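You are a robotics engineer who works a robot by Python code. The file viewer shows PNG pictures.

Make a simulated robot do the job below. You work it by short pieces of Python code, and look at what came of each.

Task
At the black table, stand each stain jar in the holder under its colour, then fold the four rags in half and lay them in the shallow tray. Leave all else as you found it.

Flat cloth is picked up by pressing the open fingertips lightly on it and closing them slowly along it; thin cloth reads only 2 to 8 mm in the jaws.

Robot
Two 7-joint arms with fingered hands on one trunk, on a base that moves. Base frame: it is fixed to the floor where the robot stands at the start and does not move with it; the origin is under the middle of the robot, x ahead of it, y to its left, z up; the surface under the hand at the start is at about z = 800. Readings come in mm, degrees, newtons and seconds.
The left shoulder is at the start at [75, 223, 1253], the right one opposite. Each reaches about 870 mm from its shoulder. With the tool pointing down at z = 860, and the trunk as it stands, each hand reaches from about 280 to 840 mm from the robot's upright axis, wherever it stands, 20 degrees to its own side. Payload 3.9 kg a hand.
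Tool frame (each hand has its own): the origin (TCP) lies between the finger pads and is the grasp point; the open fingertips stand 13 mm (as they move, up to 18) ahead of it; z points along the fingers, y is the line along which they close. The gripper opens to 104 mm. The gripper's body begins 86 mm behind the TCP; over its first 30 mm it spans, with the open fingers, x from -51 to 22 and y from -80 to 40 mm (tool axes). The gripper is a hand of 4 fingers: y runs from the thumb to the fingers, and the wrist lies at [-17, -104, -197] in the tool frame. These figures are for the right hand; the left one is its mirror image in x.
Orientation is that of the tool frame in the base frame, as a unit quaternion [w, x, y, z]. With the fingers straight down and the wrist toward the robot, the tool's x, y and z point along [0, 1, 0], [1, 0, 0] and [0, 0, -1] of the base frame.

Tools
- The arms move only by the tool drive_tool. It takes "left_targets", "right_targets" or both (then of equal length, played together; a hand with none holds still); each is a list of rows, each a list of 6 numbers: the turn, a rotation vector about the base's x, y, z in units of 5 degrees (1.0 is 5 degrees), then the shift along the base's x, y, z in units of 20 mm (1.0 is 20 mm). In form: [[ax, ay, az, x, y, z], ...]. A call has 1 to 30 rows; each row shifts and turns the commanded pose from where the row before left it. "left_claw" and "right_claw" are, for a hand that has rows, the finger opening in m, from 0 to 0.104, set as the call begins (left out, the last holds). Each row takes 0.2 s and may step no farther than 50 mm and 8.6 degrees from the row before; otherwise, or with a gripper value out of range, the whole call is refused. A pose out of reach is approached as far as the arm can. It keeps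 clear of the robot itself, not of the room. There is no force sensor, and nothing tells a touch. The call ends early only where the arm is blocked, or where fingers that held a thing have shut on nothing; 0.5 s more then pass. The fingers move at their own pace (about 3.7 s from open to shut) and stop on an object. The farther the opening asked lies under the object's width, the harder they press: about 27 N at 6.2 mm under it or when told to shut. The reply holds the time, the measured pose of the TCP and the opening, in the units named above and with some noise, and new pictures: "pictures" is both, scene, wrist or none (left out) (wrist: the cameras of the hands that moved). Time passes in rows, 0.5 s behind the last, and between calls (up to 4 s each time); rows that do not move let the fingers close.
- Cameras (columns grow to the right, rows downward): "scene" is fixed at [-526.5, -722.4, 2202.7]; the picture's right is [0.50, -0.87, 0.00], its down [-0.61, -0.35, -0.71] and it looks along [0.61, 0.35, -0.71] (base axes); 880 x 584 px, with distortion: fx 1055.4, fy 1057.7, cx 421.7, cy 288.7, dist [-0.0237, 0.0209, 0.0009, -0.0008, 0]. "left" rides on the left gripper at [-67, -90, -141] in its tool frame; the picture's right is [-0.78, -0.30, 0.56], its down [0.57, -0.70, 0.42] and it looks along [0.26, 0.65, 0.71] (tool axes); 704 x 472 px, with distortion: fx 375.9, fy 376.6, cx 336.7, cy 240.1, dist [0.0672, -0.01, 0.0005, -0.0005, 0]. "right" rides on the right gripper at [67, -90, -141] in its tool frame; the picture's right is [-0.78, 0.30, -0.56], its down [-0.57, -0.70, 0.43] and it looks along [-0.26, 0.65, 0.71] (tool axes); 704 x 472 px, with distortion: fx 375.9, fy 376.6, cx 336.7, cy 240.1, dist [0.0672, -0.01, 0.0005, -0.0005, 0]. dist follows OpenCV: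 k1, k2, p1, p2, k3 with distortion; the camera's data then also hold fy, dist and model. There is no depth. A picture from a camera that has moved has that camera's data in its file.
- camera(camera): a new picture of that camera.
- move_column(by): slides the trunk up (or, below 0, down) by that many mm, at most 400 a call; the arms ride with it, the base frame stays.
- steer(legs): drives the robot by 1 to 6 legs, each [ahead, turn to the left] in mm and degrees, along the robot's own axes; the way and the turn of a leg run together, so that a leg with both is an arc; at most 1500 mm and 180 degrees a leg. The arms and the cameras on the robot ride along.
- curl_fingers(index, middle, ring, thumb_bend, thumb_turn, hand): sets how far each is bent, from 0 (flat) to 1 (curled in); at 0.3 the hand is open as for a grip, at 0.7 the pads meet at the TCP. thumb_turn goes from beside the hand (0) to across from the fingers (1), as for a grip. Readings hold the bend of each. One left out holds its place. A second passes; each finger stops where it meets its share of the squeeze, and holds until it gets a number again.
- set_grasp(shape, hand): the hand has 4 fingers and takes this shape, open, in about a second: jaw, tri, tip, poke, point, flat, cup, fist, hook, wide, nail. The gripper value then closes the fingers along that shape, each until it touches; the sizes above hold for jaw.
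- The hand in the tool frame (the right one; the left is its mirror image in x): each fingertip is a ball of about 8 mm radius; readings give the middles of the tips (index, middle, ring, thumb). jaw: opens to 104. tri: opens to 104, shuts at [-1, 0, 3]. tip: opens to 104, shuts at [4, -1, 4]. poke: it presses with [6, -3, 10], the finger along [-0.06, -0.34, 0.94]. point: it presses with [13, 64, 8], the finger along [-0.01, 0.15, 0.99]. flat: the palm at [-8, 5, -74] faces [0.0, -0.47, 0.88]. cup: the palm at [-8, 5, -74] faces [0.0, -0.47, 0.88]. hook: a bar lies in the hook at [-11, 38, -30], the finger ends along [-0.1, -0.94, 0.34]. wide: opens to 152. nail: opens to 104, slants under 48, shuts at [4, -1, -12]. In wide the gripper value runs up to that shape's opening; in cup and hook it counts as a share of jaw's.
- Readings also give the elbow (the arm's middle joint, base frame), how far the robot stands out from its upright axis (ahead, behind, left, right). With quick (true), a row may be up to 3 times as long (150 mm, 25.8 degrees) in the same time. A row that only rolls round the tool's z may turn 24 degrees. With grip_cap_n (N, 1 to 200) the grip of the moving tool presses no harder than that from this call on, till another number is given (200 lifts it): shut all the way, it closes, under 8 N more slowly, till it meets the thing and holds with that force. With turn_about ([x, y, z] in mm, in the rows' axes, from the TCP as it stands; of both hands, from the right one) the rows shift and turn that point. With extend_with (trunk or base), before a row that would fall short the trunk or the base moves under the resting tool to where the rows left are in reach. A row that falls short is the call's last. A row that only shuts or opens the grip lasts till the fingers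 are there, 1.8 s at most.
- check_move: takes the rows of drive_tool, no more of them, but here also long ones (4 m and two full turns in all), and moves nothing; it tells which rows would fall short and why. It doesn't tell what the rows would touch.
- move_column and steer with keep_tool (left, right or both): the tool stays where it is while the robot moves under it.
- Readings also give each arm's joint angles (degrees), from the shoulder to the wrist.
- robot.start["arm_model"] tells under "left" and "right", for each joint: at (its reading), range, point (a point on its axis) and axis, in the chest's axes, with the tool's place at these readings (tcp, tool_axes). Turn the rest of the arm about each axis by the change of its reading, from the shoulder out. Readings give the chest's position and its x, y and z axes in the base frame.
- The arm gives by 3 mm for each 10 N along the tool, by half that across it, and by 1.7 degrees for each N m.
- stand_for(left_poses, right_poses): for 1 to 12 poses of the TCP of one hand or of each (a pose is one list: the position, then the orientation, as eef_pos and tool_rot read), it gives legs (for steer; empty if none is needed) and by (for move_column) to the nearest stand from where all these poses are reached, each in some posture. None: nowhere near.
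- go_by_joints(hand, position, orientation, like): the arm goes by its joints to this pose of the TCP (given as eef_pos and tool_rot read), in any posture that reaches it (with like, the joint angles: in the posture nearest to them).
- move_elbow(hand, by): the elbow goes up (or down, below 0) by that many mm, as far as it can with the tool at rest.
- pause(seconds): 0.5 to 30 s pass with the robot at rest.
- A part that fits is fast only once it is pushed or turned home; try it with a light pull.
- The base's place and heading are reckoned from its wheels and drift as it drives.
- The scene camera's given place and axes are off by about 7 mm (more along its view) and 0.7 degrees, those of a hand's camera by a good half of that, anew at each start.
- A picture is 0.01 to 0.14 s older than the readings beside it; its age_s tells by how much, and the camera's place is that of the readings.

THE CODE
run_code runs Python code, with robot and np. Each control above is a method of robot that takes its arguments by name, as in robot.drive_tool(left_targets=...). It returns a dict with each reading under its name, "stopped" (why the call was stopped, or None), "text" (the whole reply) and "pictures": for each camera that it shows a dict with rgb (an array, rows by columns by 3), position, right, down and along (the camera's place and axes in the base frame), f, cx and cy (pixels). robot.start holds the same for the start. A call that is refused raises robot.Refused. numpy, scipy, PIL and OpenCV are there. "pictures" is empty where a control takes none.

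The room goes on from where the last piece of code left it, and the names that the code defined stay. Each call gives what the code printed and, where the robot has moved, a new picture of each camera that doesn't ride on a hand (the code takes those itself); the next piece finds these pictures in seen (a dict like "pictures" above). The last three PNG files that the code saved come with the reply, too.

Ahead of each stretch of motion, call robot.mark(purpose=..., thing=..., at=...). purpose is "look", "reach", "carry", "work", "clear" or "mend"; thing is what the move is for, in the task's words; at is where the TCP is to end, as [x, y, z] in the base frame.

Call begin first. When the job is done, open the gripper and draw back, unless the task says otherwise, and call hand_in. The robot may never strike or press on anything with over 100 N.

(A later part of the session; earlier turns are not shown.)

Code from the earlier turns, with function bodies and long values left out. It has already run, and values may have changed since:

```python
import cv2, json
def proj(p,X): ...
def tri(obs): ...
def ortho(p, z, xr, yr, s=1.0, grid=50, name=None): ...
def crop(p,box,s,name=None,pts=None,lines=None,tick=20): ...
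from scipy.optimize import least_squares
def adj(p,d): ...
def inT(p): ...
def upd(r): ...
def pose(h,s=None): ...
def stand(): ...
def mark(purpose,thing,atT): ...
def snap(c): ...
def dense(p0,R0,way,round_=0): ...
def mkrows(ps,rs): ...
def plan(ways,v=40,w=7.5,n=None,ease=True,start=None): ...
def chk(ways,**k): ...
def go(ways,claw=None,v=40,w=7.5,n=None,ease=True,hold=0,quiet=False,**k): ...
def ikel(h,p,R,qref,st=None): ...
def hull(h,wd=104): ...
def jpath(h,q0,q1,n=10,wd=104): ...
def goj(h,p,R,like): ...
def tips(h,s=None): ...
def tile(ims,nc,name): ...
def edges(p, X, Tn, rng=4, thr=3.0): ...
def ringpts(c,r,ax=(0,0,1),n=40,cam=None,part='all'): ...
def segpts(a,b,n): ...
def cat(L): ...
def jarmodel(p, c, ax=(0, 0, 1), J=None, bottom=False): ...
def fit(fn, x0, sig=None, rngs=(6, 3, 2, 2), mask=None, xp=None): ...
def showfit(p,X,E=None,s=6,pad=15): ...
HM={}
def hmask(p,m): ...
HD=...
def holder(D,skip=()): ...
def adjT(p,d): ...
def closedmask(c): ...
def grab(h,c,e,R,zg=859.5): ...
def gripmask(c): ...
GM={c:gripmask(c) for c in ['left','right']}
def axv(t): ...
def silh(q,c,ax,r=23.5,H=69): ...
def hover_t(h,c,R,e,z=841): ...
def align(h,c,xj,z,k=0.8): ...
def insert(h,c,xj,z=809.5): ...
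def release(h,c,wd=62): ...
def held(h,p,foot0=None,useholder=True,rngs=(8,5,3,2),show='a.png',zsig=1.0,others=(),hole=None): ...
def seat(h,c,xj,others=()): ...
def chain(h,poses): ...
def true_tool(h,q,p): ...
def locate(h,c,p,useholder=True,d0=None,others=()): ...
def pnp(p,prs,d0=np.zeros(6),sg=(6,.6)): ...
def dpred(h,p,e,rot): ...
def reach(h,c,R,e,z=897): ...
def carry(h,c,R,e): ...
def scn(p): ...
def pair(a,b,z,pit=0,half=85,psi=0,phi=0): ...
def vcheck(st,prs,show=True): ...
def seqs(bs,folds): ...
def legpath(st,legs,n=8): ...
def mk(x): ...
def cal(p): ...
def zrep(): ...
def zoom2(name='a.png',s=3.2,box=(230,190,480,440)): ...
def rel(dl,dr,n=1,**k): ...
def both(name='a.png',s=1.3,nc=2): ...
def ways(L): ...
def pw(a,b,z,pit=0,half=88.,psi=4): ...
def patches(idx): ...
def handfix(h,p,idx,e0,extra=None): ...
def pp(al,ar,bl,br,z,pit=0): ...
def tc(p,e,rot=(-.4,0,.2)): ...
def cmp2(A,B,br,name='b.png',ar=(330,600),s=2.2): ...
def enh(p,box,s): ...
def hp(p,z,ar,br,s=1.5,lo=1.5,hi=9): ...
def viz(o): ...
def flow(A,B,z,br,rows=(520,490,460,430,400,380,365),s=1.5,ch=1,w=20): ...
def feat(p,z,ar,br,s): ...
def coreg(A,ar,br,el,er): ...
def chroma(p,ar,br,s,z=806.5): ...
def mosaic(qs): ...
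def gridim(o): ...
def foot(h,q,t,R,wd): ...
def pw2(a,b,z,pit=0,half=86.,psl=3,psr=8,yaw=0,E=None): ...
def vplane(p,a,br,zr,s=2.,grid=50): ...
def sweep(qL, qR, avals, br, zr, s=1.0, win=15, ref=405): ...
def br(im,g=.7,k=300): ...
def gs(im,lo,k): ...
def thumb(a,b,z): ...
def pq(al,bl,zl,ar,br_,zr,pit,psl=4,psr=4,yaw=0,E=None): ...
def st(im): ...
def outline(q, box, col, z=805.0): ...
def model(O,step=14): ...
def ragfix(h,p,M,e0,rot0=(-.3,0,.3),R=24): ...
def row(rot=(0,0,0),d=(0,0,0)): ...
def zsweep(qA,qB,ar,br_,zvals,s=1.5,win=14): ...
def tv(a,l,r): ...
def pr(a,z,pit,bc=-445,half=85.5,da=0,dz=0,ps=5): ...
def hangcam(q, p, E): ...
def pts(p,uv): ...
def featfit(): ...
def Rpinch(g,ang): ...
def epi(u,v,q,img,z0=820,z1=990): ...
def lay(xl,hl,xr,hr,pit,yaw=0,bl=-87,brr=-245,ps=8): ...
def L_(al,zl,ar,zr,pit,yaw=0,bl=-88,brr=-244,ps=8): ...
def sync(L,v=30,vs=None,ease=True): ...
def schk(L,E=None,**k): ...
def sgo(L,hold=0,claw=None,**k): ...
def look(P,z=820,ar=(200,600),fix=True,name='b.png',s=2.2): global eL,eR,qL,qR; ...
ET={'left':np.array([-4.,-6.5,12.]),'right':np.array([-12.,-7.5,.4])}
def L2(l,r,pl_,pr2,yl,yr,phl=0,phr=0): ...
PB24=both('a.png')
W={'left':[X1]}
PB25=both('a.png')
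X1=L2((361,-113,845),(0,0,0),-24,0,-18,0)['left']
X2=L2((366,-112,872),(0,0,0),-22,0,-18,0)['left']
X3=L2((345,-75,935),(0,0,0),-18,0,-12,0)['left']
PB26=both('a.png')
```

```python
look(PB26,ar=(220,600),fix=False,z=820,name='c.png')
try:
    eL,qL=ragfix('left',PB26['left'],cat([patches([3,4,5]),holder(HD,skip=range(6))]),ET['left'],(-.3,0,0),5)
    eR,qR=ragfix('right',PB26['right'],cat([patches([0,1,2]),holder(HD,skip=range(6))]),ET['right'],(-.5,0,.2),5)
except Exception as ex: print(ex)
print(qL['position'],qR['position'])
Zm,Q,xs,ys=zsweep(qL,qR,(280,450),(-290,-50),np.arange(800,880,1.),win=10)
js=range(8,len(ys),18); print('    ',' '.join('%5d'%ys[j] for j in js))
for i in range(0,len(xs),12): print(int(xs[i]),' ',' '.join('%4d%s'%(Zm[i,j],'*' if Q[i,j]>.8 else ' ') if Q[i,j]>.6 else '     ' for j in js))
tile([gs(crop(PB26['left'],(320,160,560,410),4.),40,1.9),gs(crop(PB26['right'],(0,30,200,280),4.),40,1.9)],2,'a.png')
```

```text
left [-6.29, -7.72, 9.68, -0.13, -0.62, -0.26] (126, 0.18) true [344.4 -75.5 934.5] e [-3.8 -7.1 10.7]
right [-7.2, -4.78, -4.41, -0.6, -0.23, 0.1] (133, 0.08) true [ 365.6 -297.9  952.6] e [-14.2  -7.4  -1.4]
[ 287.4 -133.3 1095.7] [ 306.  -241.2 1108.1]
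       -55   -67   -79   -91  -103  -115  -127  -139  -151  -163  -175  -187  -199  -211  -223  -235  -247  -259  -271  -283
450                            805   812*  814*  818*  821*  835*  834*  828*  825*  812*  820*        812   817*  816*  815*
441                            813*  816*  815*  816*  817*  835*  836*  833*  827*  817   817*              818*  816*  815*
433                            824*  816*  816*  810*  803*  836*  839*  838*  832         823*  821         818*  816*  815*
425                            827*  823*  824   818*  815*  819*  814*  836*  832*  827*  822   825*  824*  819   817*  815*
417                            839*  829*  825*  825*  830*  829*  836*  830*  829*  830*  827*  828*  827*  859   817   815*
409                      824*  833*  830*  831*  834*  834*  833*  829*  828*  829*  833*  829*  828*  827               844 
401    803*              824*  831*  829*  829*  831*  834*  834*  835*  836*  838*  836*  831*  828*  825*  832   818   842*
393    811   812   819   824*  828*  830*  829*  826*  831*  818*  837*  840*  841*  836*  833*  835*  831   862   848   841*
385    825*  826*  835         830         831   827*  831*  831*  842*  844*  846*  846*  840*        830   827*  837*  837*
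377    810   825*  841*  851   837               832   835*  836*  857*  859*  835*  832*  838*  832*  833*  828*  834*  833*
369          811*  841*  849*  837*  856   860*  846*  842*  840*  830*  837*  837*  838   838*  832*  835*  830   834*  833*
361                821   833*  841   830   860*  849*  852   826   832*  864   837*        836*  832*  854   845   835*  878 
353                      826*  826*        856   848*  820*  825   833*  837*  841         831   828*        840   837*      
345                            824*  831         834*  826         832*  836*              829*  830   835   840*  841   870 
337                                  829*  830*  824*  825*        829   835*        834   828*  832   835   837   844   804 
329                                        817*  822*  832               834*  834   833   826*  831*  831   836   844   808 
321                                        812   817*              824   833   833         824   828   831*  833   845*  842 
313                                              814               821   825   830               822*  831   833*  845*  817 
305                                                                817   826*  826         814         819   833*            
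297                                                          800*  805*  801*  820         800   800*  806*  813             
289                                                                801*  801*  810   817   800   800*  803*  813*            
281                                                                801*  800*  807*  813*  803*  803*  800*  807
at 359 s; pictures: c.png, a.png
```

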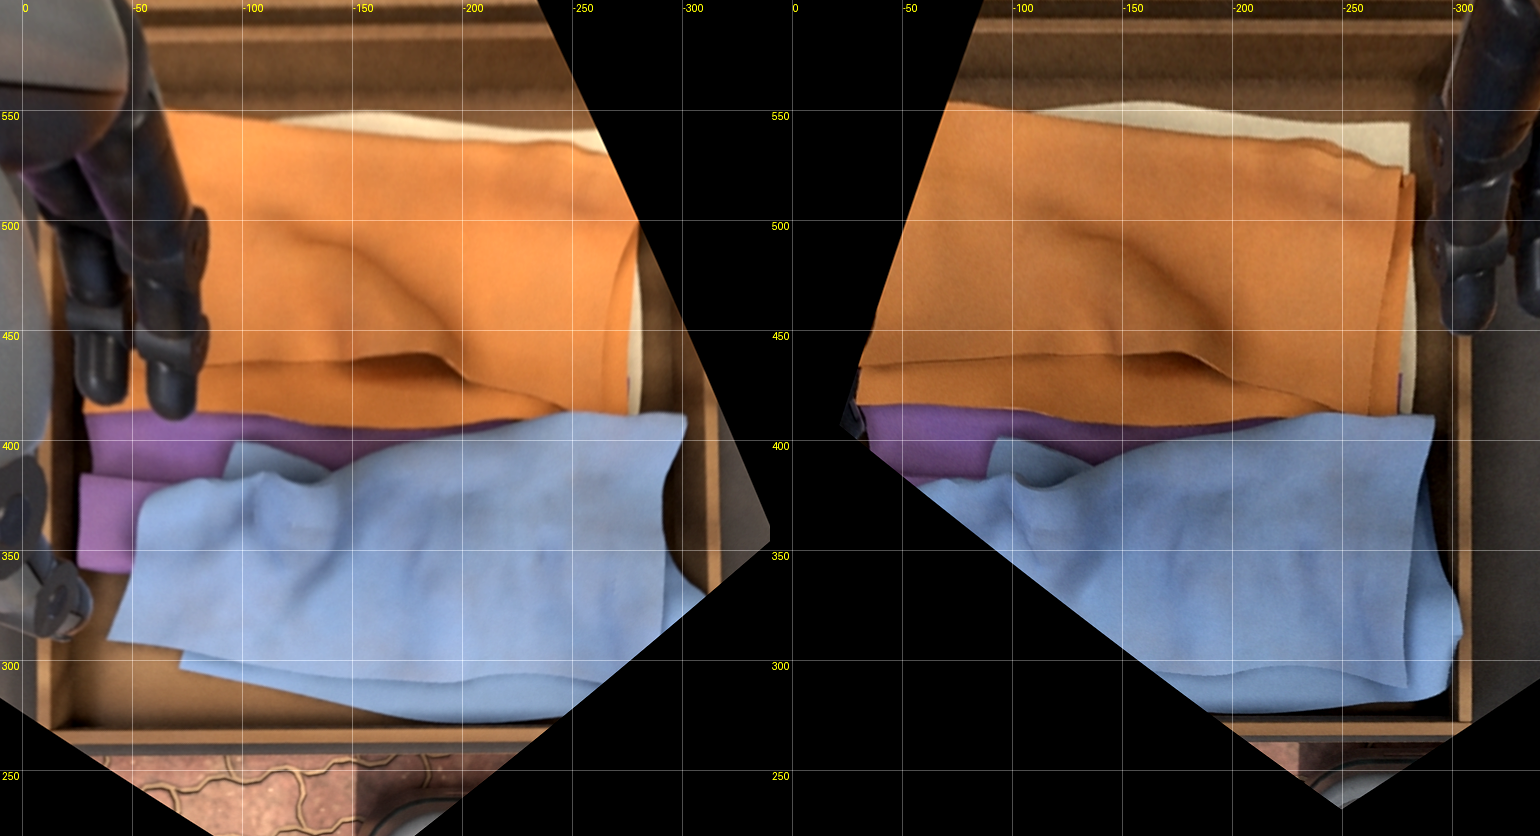

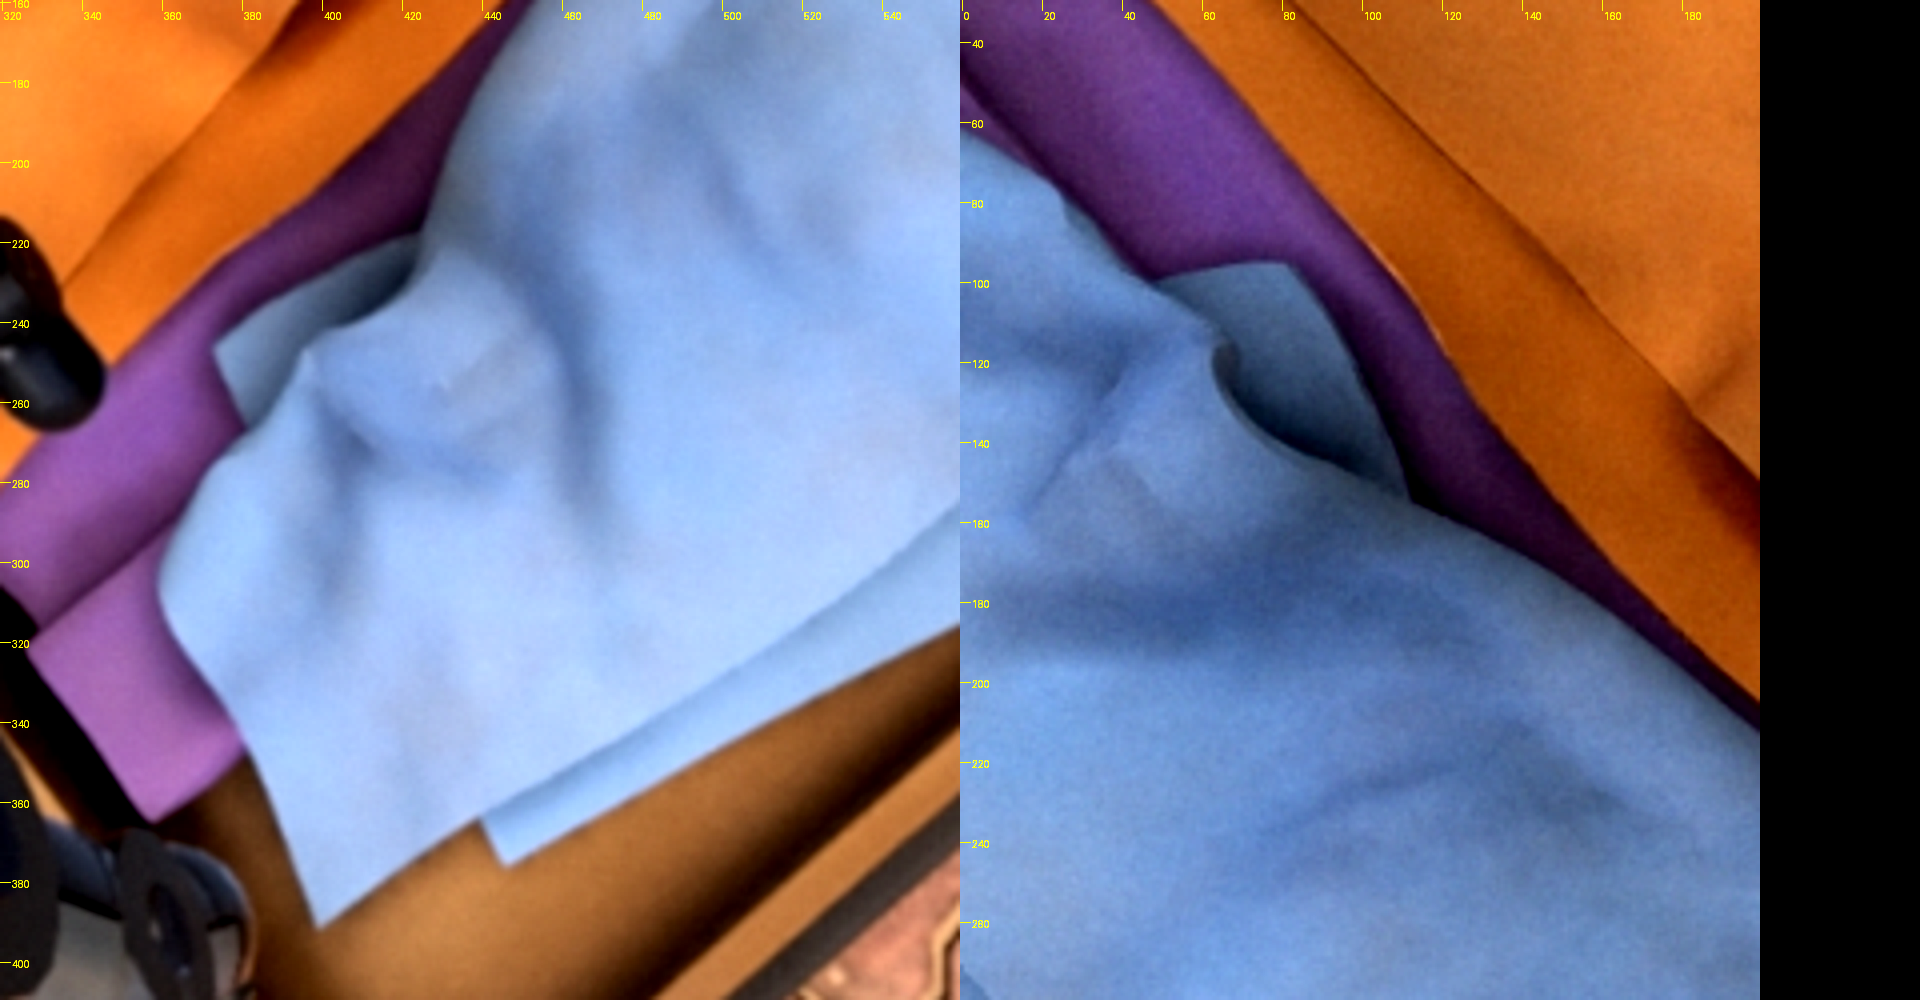

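```python
def C2(l,r,yl=-70,yr=70,pl_=8,pr2=8,phl=0,phr=0): return L2(l,r,pl_,pr2,yl,yr,phl,phr)
for y in (50,70,88):
    Ls=[C2((345,-55,885),(338,-272,885),-y,y),C2((345,-58,838),(338,-268,840),-y,y),C2((400,-54,930),(400,-266,930),-y,y),C2((380,-52,1060),(380,-268,1060),-y,y),C2((280,-52,1050),(280,-268,1050),-y,y),C2((430,-52,935),(430,-268,935),-y,y),C2((335,-52,842),(335,-268,842),-y,y)]
    rows,tr=sync(Ls,v=60); r=robot.check_move(**rows); print(y,len(rows['left_targets']),'\n'.join(l for l in r['text'].split('\n') if 'fingertips' not in l))
```

```text
50 23 every row is in reach
70 26 every row is in reach
88 29 every row is in reach
at 359 s; pictures: scene
```

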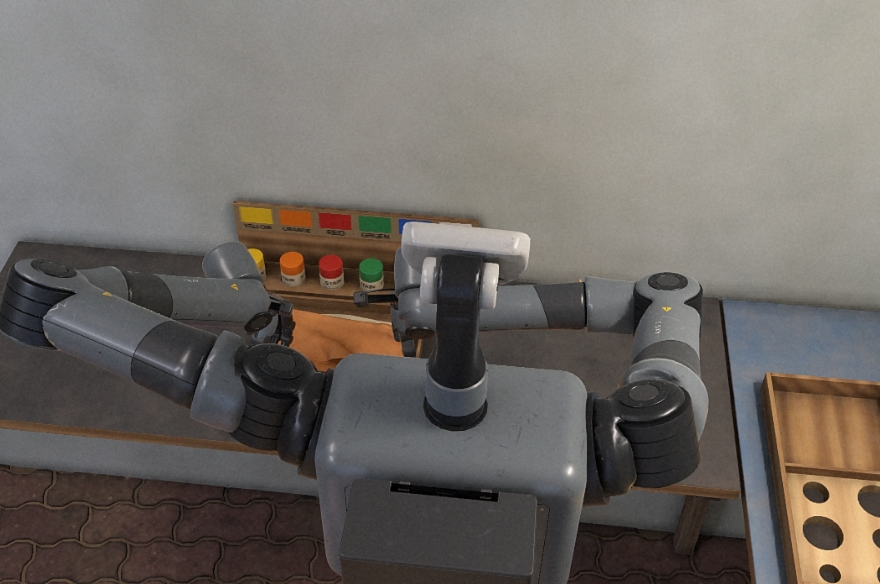

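```python
ET={'left':np.array([-3.8,-7.,11.]),'right':np.array([-13.5,-7.4,-.8])}
Ls=[C2((343,-56,892),(333,-272,892),-75,75,8,8)]
rows,tr=sync(Ls,v=30)
mark('mend','blue rag, take the top half by its corners',[333,-268,842])
go(ways(Ls),claw={'left':38,'right':38},v=30,w=8,quiet=True); zrep()
PB27=both('a.png')
MJ=cat([patches([0,1,2,3,4,5]),holder(HD,skip=range(6))])
qL=tc(PB27['left'],ET['left']); qR=tc(PB27['right'],ET['right'])
tile([gs(ortho(q,825,(240,620),(-360,40),2.2,50),10,1.3) for q in (qL,qR)],2,'b.png')
print(qL['position'],qR['position'])
```

```text
left [347.5 -48.9 880.8] 38.5 [[-9.0, 26.7, 4.4], [10.6, 27.1, 4.2], [0.5, -28.1, 2.5]] [ -5.2  -7.4 -74.6]
right [ 346.9 -264.9  892.9] 35.0 [[8.9, 26.8, 3.7], [-11.3, 26.0, 4.1], [-0.8, -26.9, 2.3]] [ 5.5 -7.2 74.9]
[ 247.9   32.4 1016.5] [ 243.4 -351.6 1019.6]
at 362 s; pictures: scene, a.png, b.png
```

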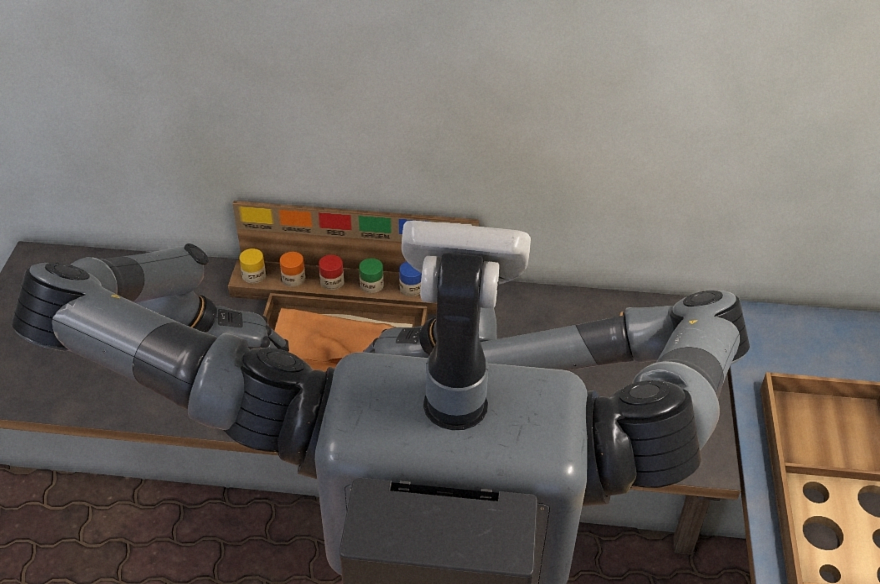

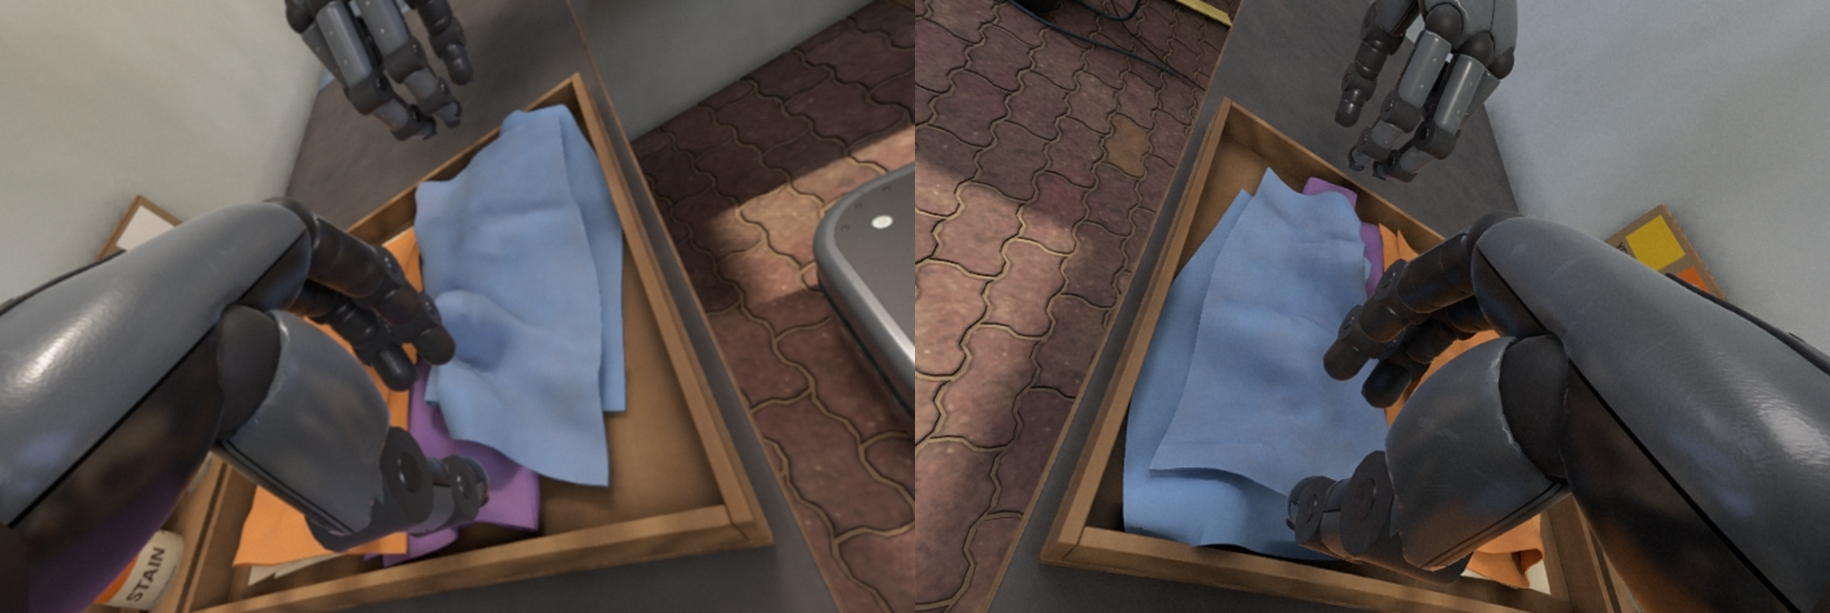

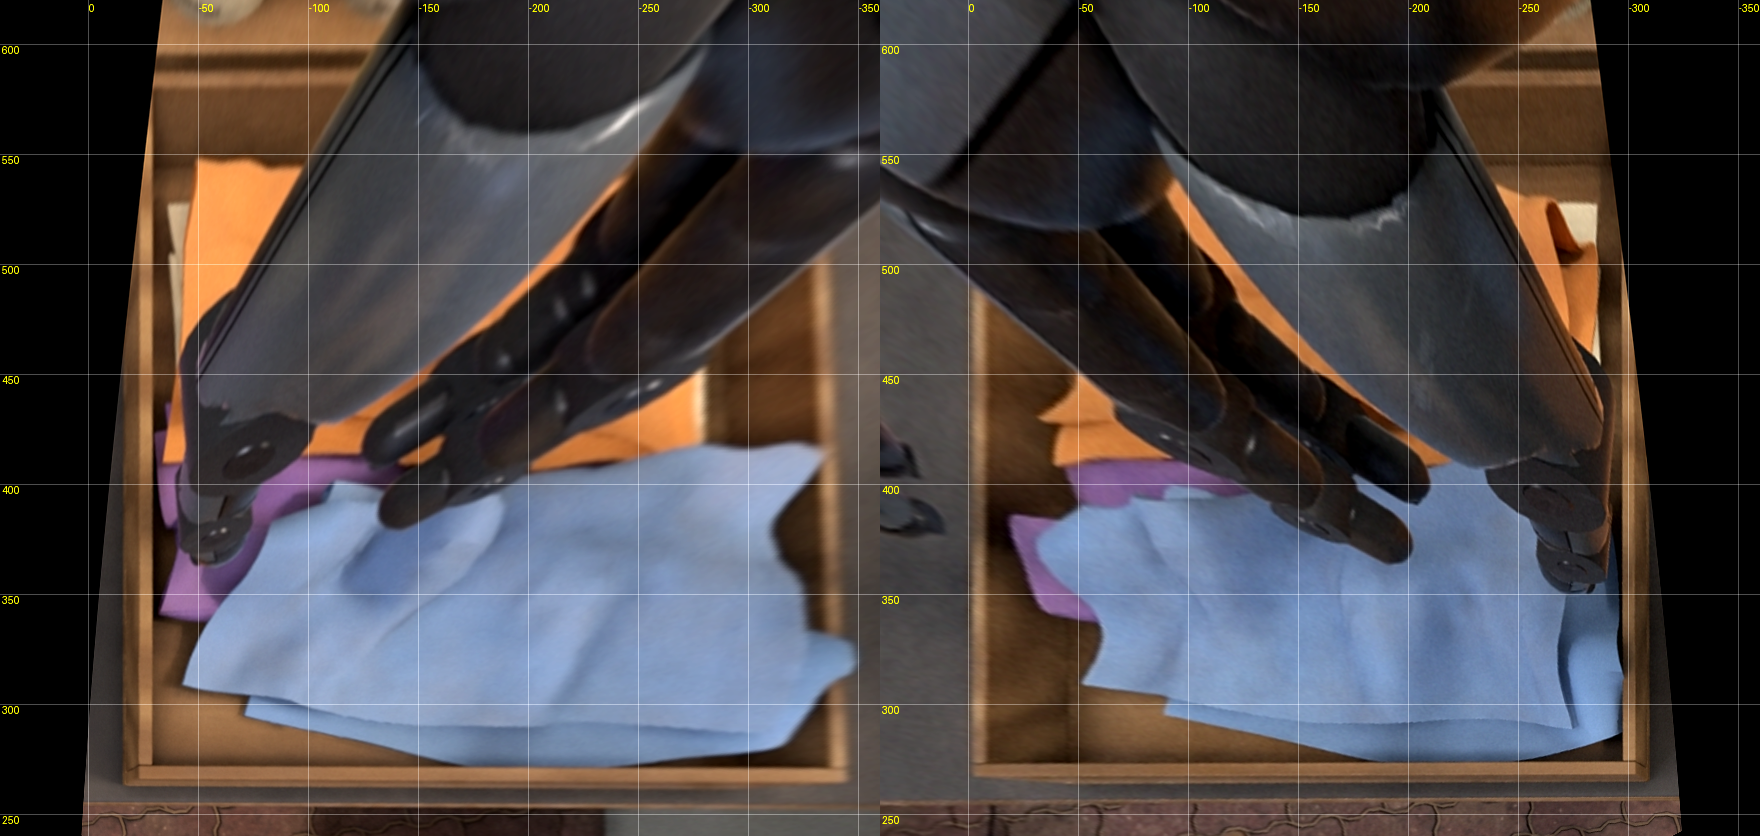

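```python
# check the rim model in the two earlier, well fixed views
q1=ragfix('left',PB26['left'],cat([patches([3,4,5]),holder(HD,skip=range(6))]),ET['left'],(-.3,0,0),3)[1]
q2=ragfix('right',PB26['right'],cat([patches([0,1,2]),holder(HD,skip=range(6))]),ET['right'],(-.5,0,.2),3)[1]
tile([gs(ortho(q,830,(245,420),(-330,10),2.8,10),10,1.6) for q in (q1,q2,qL,qR)],2,'a.png')
```

```text
left [-6.4, -7.8, 9.41, -0.13, -0.65, -0.25] (126, 0.18) true [344.4 -75.6 934.3] e [-3.8 -7.1 10.5]
right [-7.25, -4.74, -4.54, -0.6, -0.24, 0.1] (133, 0.08) true [ 365.6 -297.9  952.5] e [-14.2  -7.4  -1.5]
at 362 s; pictures: a.png
```

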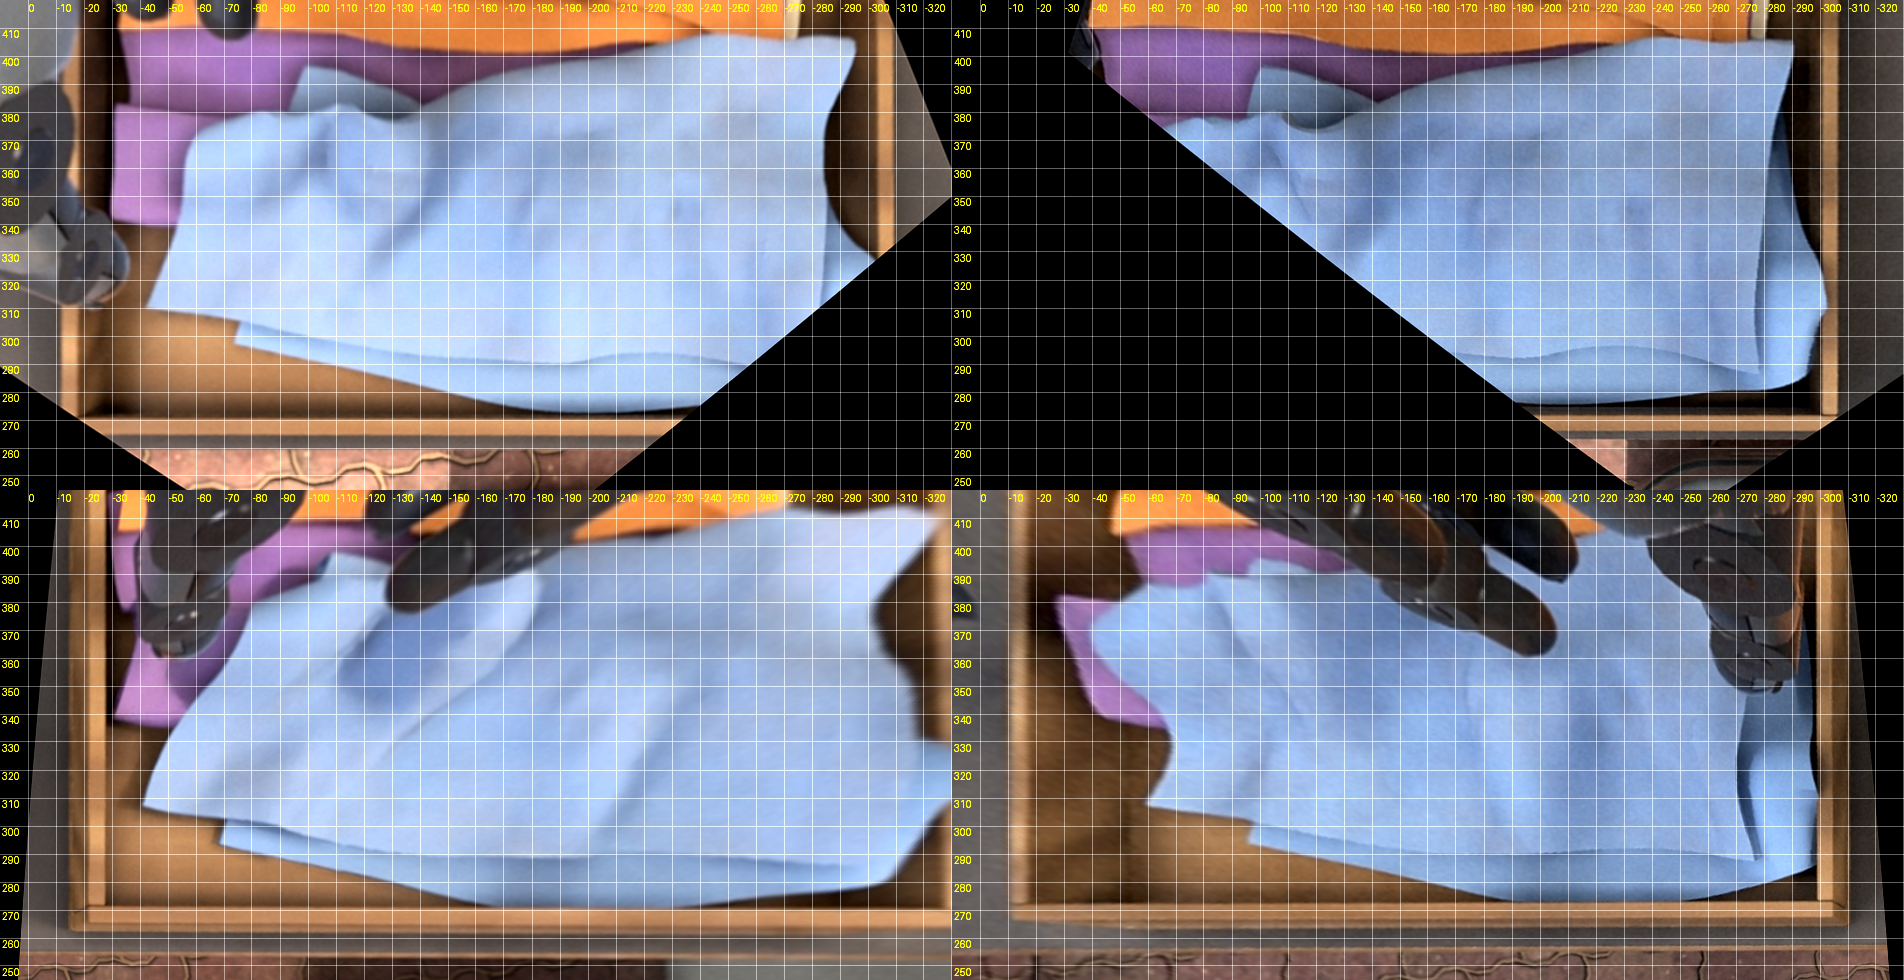

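```python
RIM=[(271.5,-18),(271.5,-301.5),(572,-301.5),(572,-18)]
def corners_px(img,name,pts,s=6,r=22):
    tile([gs(crop(img,(int(u-r),int(v-r),int(u+r),int(v+r)),s*1.5),10,1.8) for u,v in pts],len(pts),name)
MR=cat([segpts([271.5,-22,830],[271.5,-298,830],26),segpts([265.5,-22,830],[265.5,-298,830],26),segpts([275,-18,830],[560,-18,830],22),segpts([275,-12,830],[560,-12,830],22),segpts([275,-301.5,830],[560,-301.5,830],22),segpts([275,-307.5,830],[560,-307.5,830],22)])
def rimfit(h,p,e0,rot0=(0,0,0),M=MR):
    pT=inT(p); edges(pT,np.zeros((1,3))+600,np.ones((1,3))); pT['mask']=cv2.dilate(GM[h]|HM[h],np.ones((9,9),np.uint8))
    d0=dpred(h,p,e0,list(rot0))
    d,info,_=fit(lambda x:[(adj(pT,x),*M)],d0,np.r_[[6]*3,1.,1.,1.],rngs=(4,3,2,2),mask=hmask)
    q=adj(pT,d); tp,Rr=true_tool(h,q,pT); e=tp-pose(h,p['S'])[0]; print(h,np.round(d,2).tolist(),info,'true',tp,'e',e); return e,q
# start from the corner points of the rim
def pnp4(h,p,e0,obs):
    pT=inT(p); d0=dpred(h,p,e0,[0,0,0])
    f=lambda d:np.r_[np.concatenate([proj(adj(pT,d),np.array([X],float))[0]-uv for X,uv in obs]),(d[:3]-d0[:3])/8,(d[3:]-d0[3:])/1.]
    s=least_squares(f,d0); q=adj(pT,s.x); tp,_=true_tool(h,q,pT); e=tp-pose(h,p['S'])[0]; print(h,s.x.round(2),s.fun[:2*len(obs)].round(1),'e',e); return e,q,s.x
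corners_px(PB27['left'],'a.png',[(572,392),(442,60),(160,445)])
corners_px(PB27['right'],'b.png',[(108,412),(240,80),(503,447)])
```

```text
at 362 s; pictures: a.png, b.png
```

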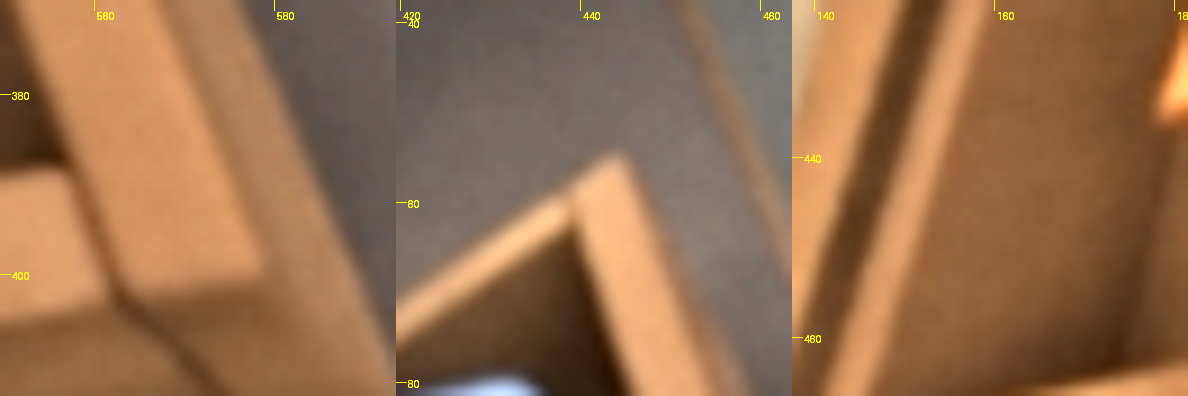

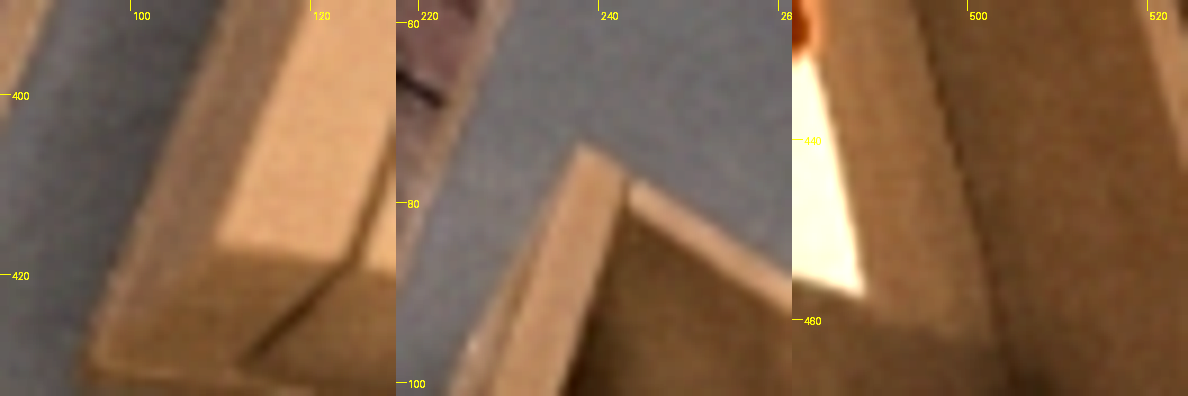

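```python
eL,qL,dL=pnp4('left',PB27['left'],ET['left'],[([271.5,-18,830],(557,387.5)),([265.5,-12,830],(579.5,400.5)),([271.5,-301.5,830],(439.5,62)),([265.5,-307.5,830],(444,53.5)),([572,-18,830],(144,471.5))])
eR,qR,dR=pnp4('right',PB27['right'],ET['right'],[([265.5,-307.5,830],(109,416.5)),([271.5,-18,830],(243,81)),([265.5,-12,830],(238,73))])
eL,qL=rimfit('left',PB27['left'],eL,dL[3:]); eR,qR=rimfit('right',PB27['right'],eR,dR[3:])
def edge_b(q,z,side,avals,b0,b1):
    out=[]
    for a in avals:
        bs=np.arange(b0,b1,-.5 if b1<b0 else .5); uv=proj(q,np.c_[np.full(len(bs),a),bs,np.full(len(bs),z)])
        out.append(uv)
    return out
for z in (820,835):
    pass
tile([gs(ortho(q,z,(270,410),(-110,0),4.3,10),20,1.6) for z in (820,838) for q in (q1,qL,qR)],3,'a.png')
tile([gs(ortho(q,z,(270,420),(-325,-215),4.3,10),20,1.6) for z in (828,840) for q in (q2,qL,qR)],3,'b.png')
```

```text
left [-8.4 -2.1  4.7  0.5 -1.   0.5] [-0.1 -0.   0.4  0.1 -0.6 -0.3  0.1  0.6 -0.1 -0.4] e [-4.1  0.3  6.1]
right [-12.3  -3.3   0.1  -0.1   0.1   0.1] [-0.   0.   0.  -0.4 -0.   0.4] e [-15.4 -10.9  -1.1]
left [-10.8, -2.8, 16.88, 1.63, -1.26, 0.7] (81, 0.15) true [341.8 -46.6 898. ] e [-5.7  2.3 17.2]
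right [-14.58, 0.37, 10.21, -1.67, -0.19, -0.19] (84, 0.16) true [ 330.2 -276.1  900.2] e [-16.6 -11.2   7.3]
at 362 s; pictures: a.png, b.png
```

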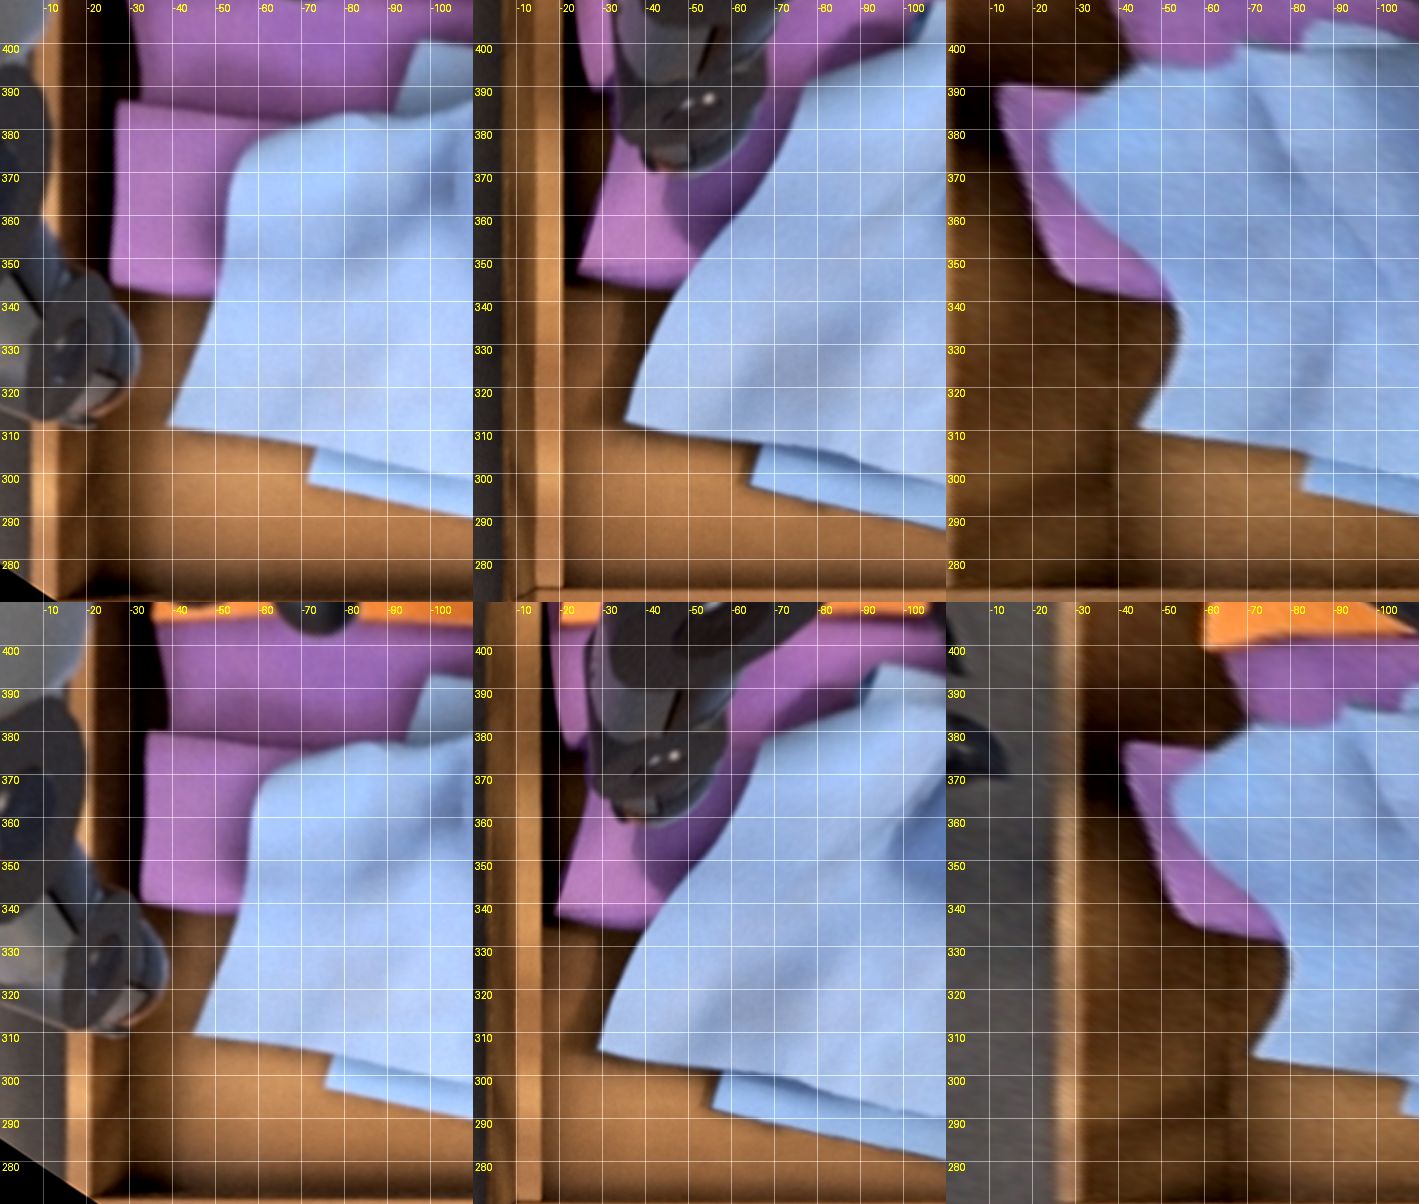

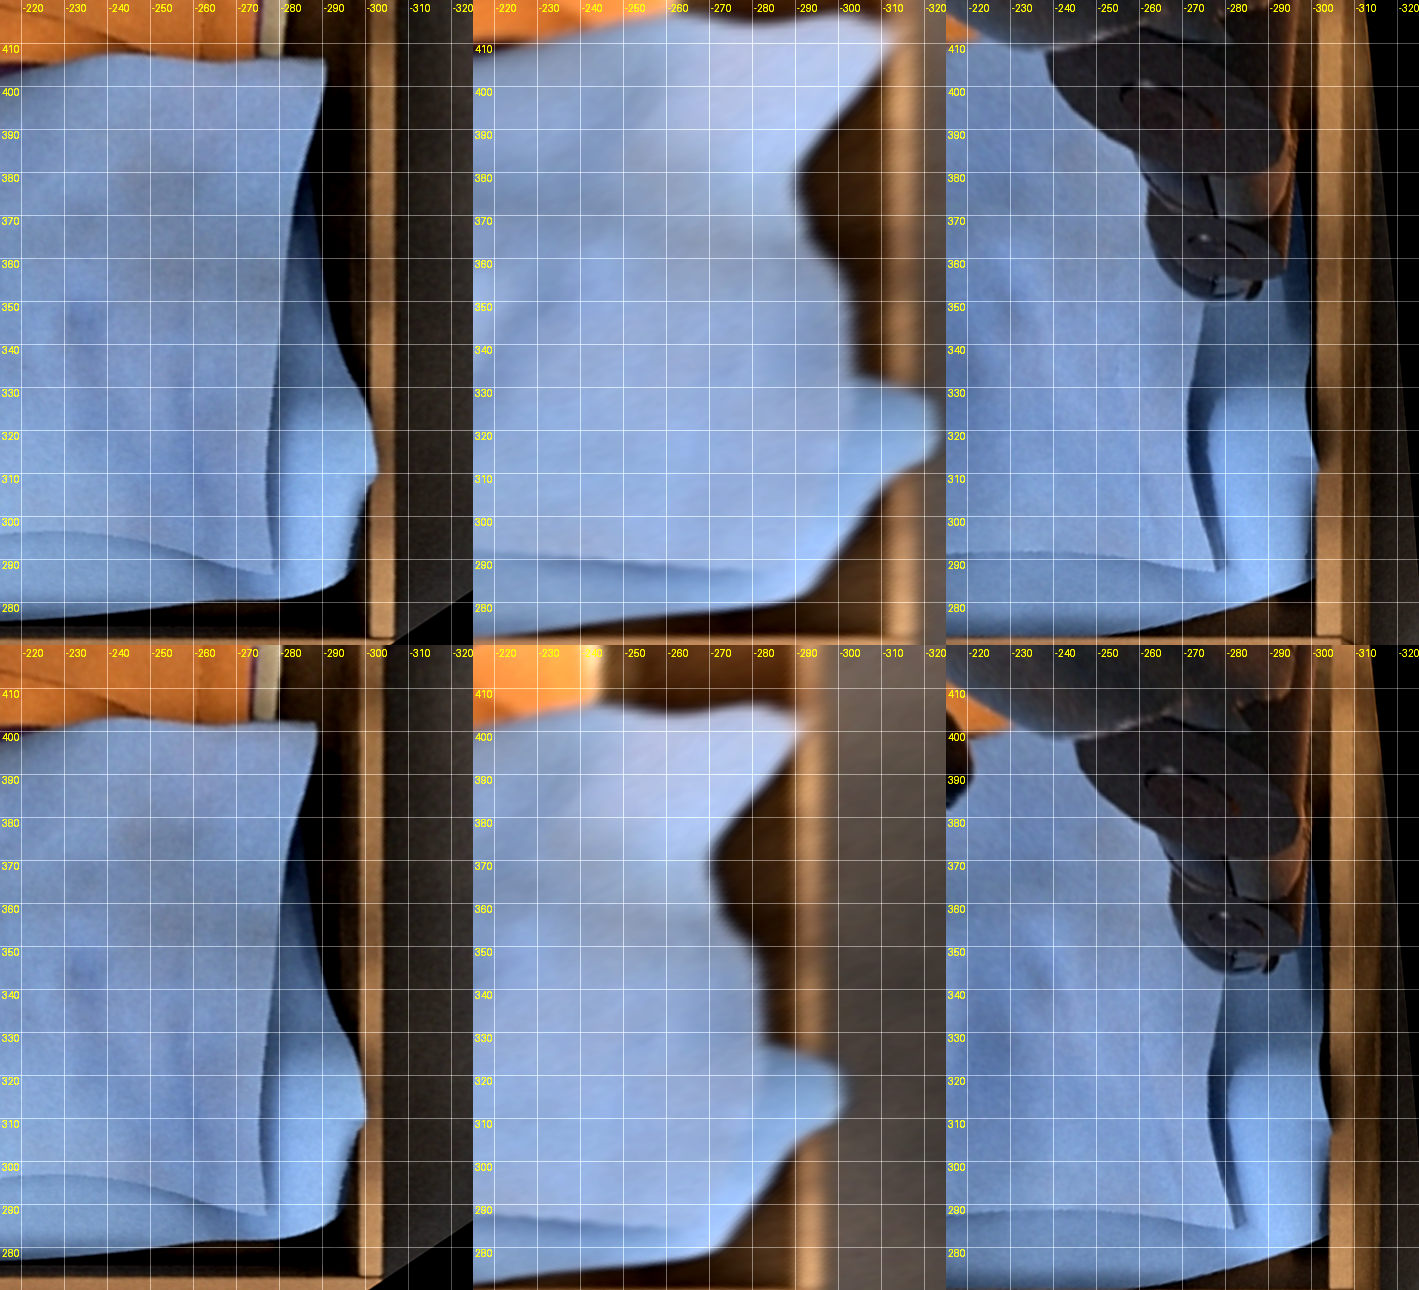

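```python
pTL,pTR=inT(PB27['left']),inT(PB27['right'])
OBS={'TL':{1:(399,391.5),'L':(467.7,373.8),'R':(271.5,128.5)},'BL':{1:(446.5,376),'L':(481.5,315.4),'R':(251.5,145.4)},
 'PU':{1:(357,364.5),'L':(414,407),'R':(302,136)},'LP':{1:(372.5,246),2:(80,95),'L':(327,308)},'FR':{1:(568,23),2:(283,291),'L':(324,140)},
 'TR':{2:(137,414.5),'R':(180,361)},'rNLi':{1:(416,458),'L':(557,387.5),'R':(243,81)},'rNLo':{'L':(579.5,400.5),'R':(238,73)},
 'rNRi':{2:(147,459),'L':(439.5,62)},'rNRo':{'L':(444,53.5),'R':(109,416.5)}}
names=list(OBS); cams0={1:q1,2:q2,'L':adj(pTL,dL),'R':adj(pTR,dR)}
X0=np.array([tri([(cams0[c],*uv) for c,uv in OBS[n].items()])[0] for n in names])
dL0=dpred('left',PB27['left'],ET['left'],[0,0,0]); dR0=dpred('right',PB27['right'],ET['right'],[0,0,0])
def f(x):
    cs={1:adj(q1,x[12:18]),2:adj(q2,x[18:24]),'L':adj(pTL,x[:6]),'R':adj(pTR,x[6:12])}; X=x[24:].reshape(-1,3); r=[]
    for n,P_ in zip(names,X):
        for c,uv in OBS[n].items(): r+=list((proj(cs[c],P_[None])[0]-uv)/.8)
    zr=[X[names.index(n)][2] for n in names if n[0]=='r']
    return np.r_[r,(x[:3]-dL0[:3])/8,(x[3:6])/.8,(x[6:9]-dR0[:3])/6,x[9:12]/.8,x[12:15]/1.,x[15:18]/.15,x[18:21]/1.,x[21:24]/.15,(np.array(zr)-np.mean(zr))/.5,(np.mean(zr)-830)/1.5]
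s=least_squares(f,np.r_[dL,dR,np.zeros(12),X0.ravel()]); x=s.x
print(np.abs(s.fun).max(),x[:24].round(2)); 
for n,P_ in zip(names,x[24:].reshape(-1,3)): print(n,P_.round(1))
qL=adj(pTL,x[:6]); qR=adj(pTR,x[6:12]); q1b=adj(q1,x[12:18]); q2b=adj(q2,x[18:24])
for h,q,pT,p in (('left',qL,pTL,PB27['left']),('right',qR,pTR,PB27['right'])):
    tp,Rr=true_tool(h,q,pT); print(h,'true',tp,'e',tp-pose(h,p['S'])[0])
tile([gs(ortho(q,z,(270,410),(-110,0),4.3,10),20,1.6) for z in (820,838) for q in (q1b,qL,qR)],3,'a.png')
tile([gs(ortho(q,z,(270,420),(-325,-215),4.3,10),20,1.6) for z in (828,840) for q in (q2b,qL,qR)],3,'b.png')
```

```text
4.157318415317235 [ -4.2  -6.    5.2   0.9  -0.3   0.8 -11.    1.9  -3.8  -0.   -0.6   0.3   0.2   0.3  -0.3   0.1   0.    0.1  -0.1  -0.4   0.3   0.   -0.   -0.1]
TL [312.4 -37.7 816.6]
BL [299.3 -69.3 810.6]
PU [344.  -26.1 819.4]
LP [397.4 -98.4 827.3]
FR [ 402.2 -290.5  834.2]
TR [ 287.2 -277.6  835.1]
rNLi [274.3 -21.  829.8]
rNLo [267.9 -14.5 830.8]
rNRi [ 274.7 -300.9  830.2]
rNRo [ 268.4 -303.4  831.1]
left true [346.6 -51.3 885.9] e [-0.9 -2.4  5.1]
right true [ 334.1 -270.2  889. ] e [-12.8  -5.3  -3.9]
at 362 s; pictures: a.png, b.png
```

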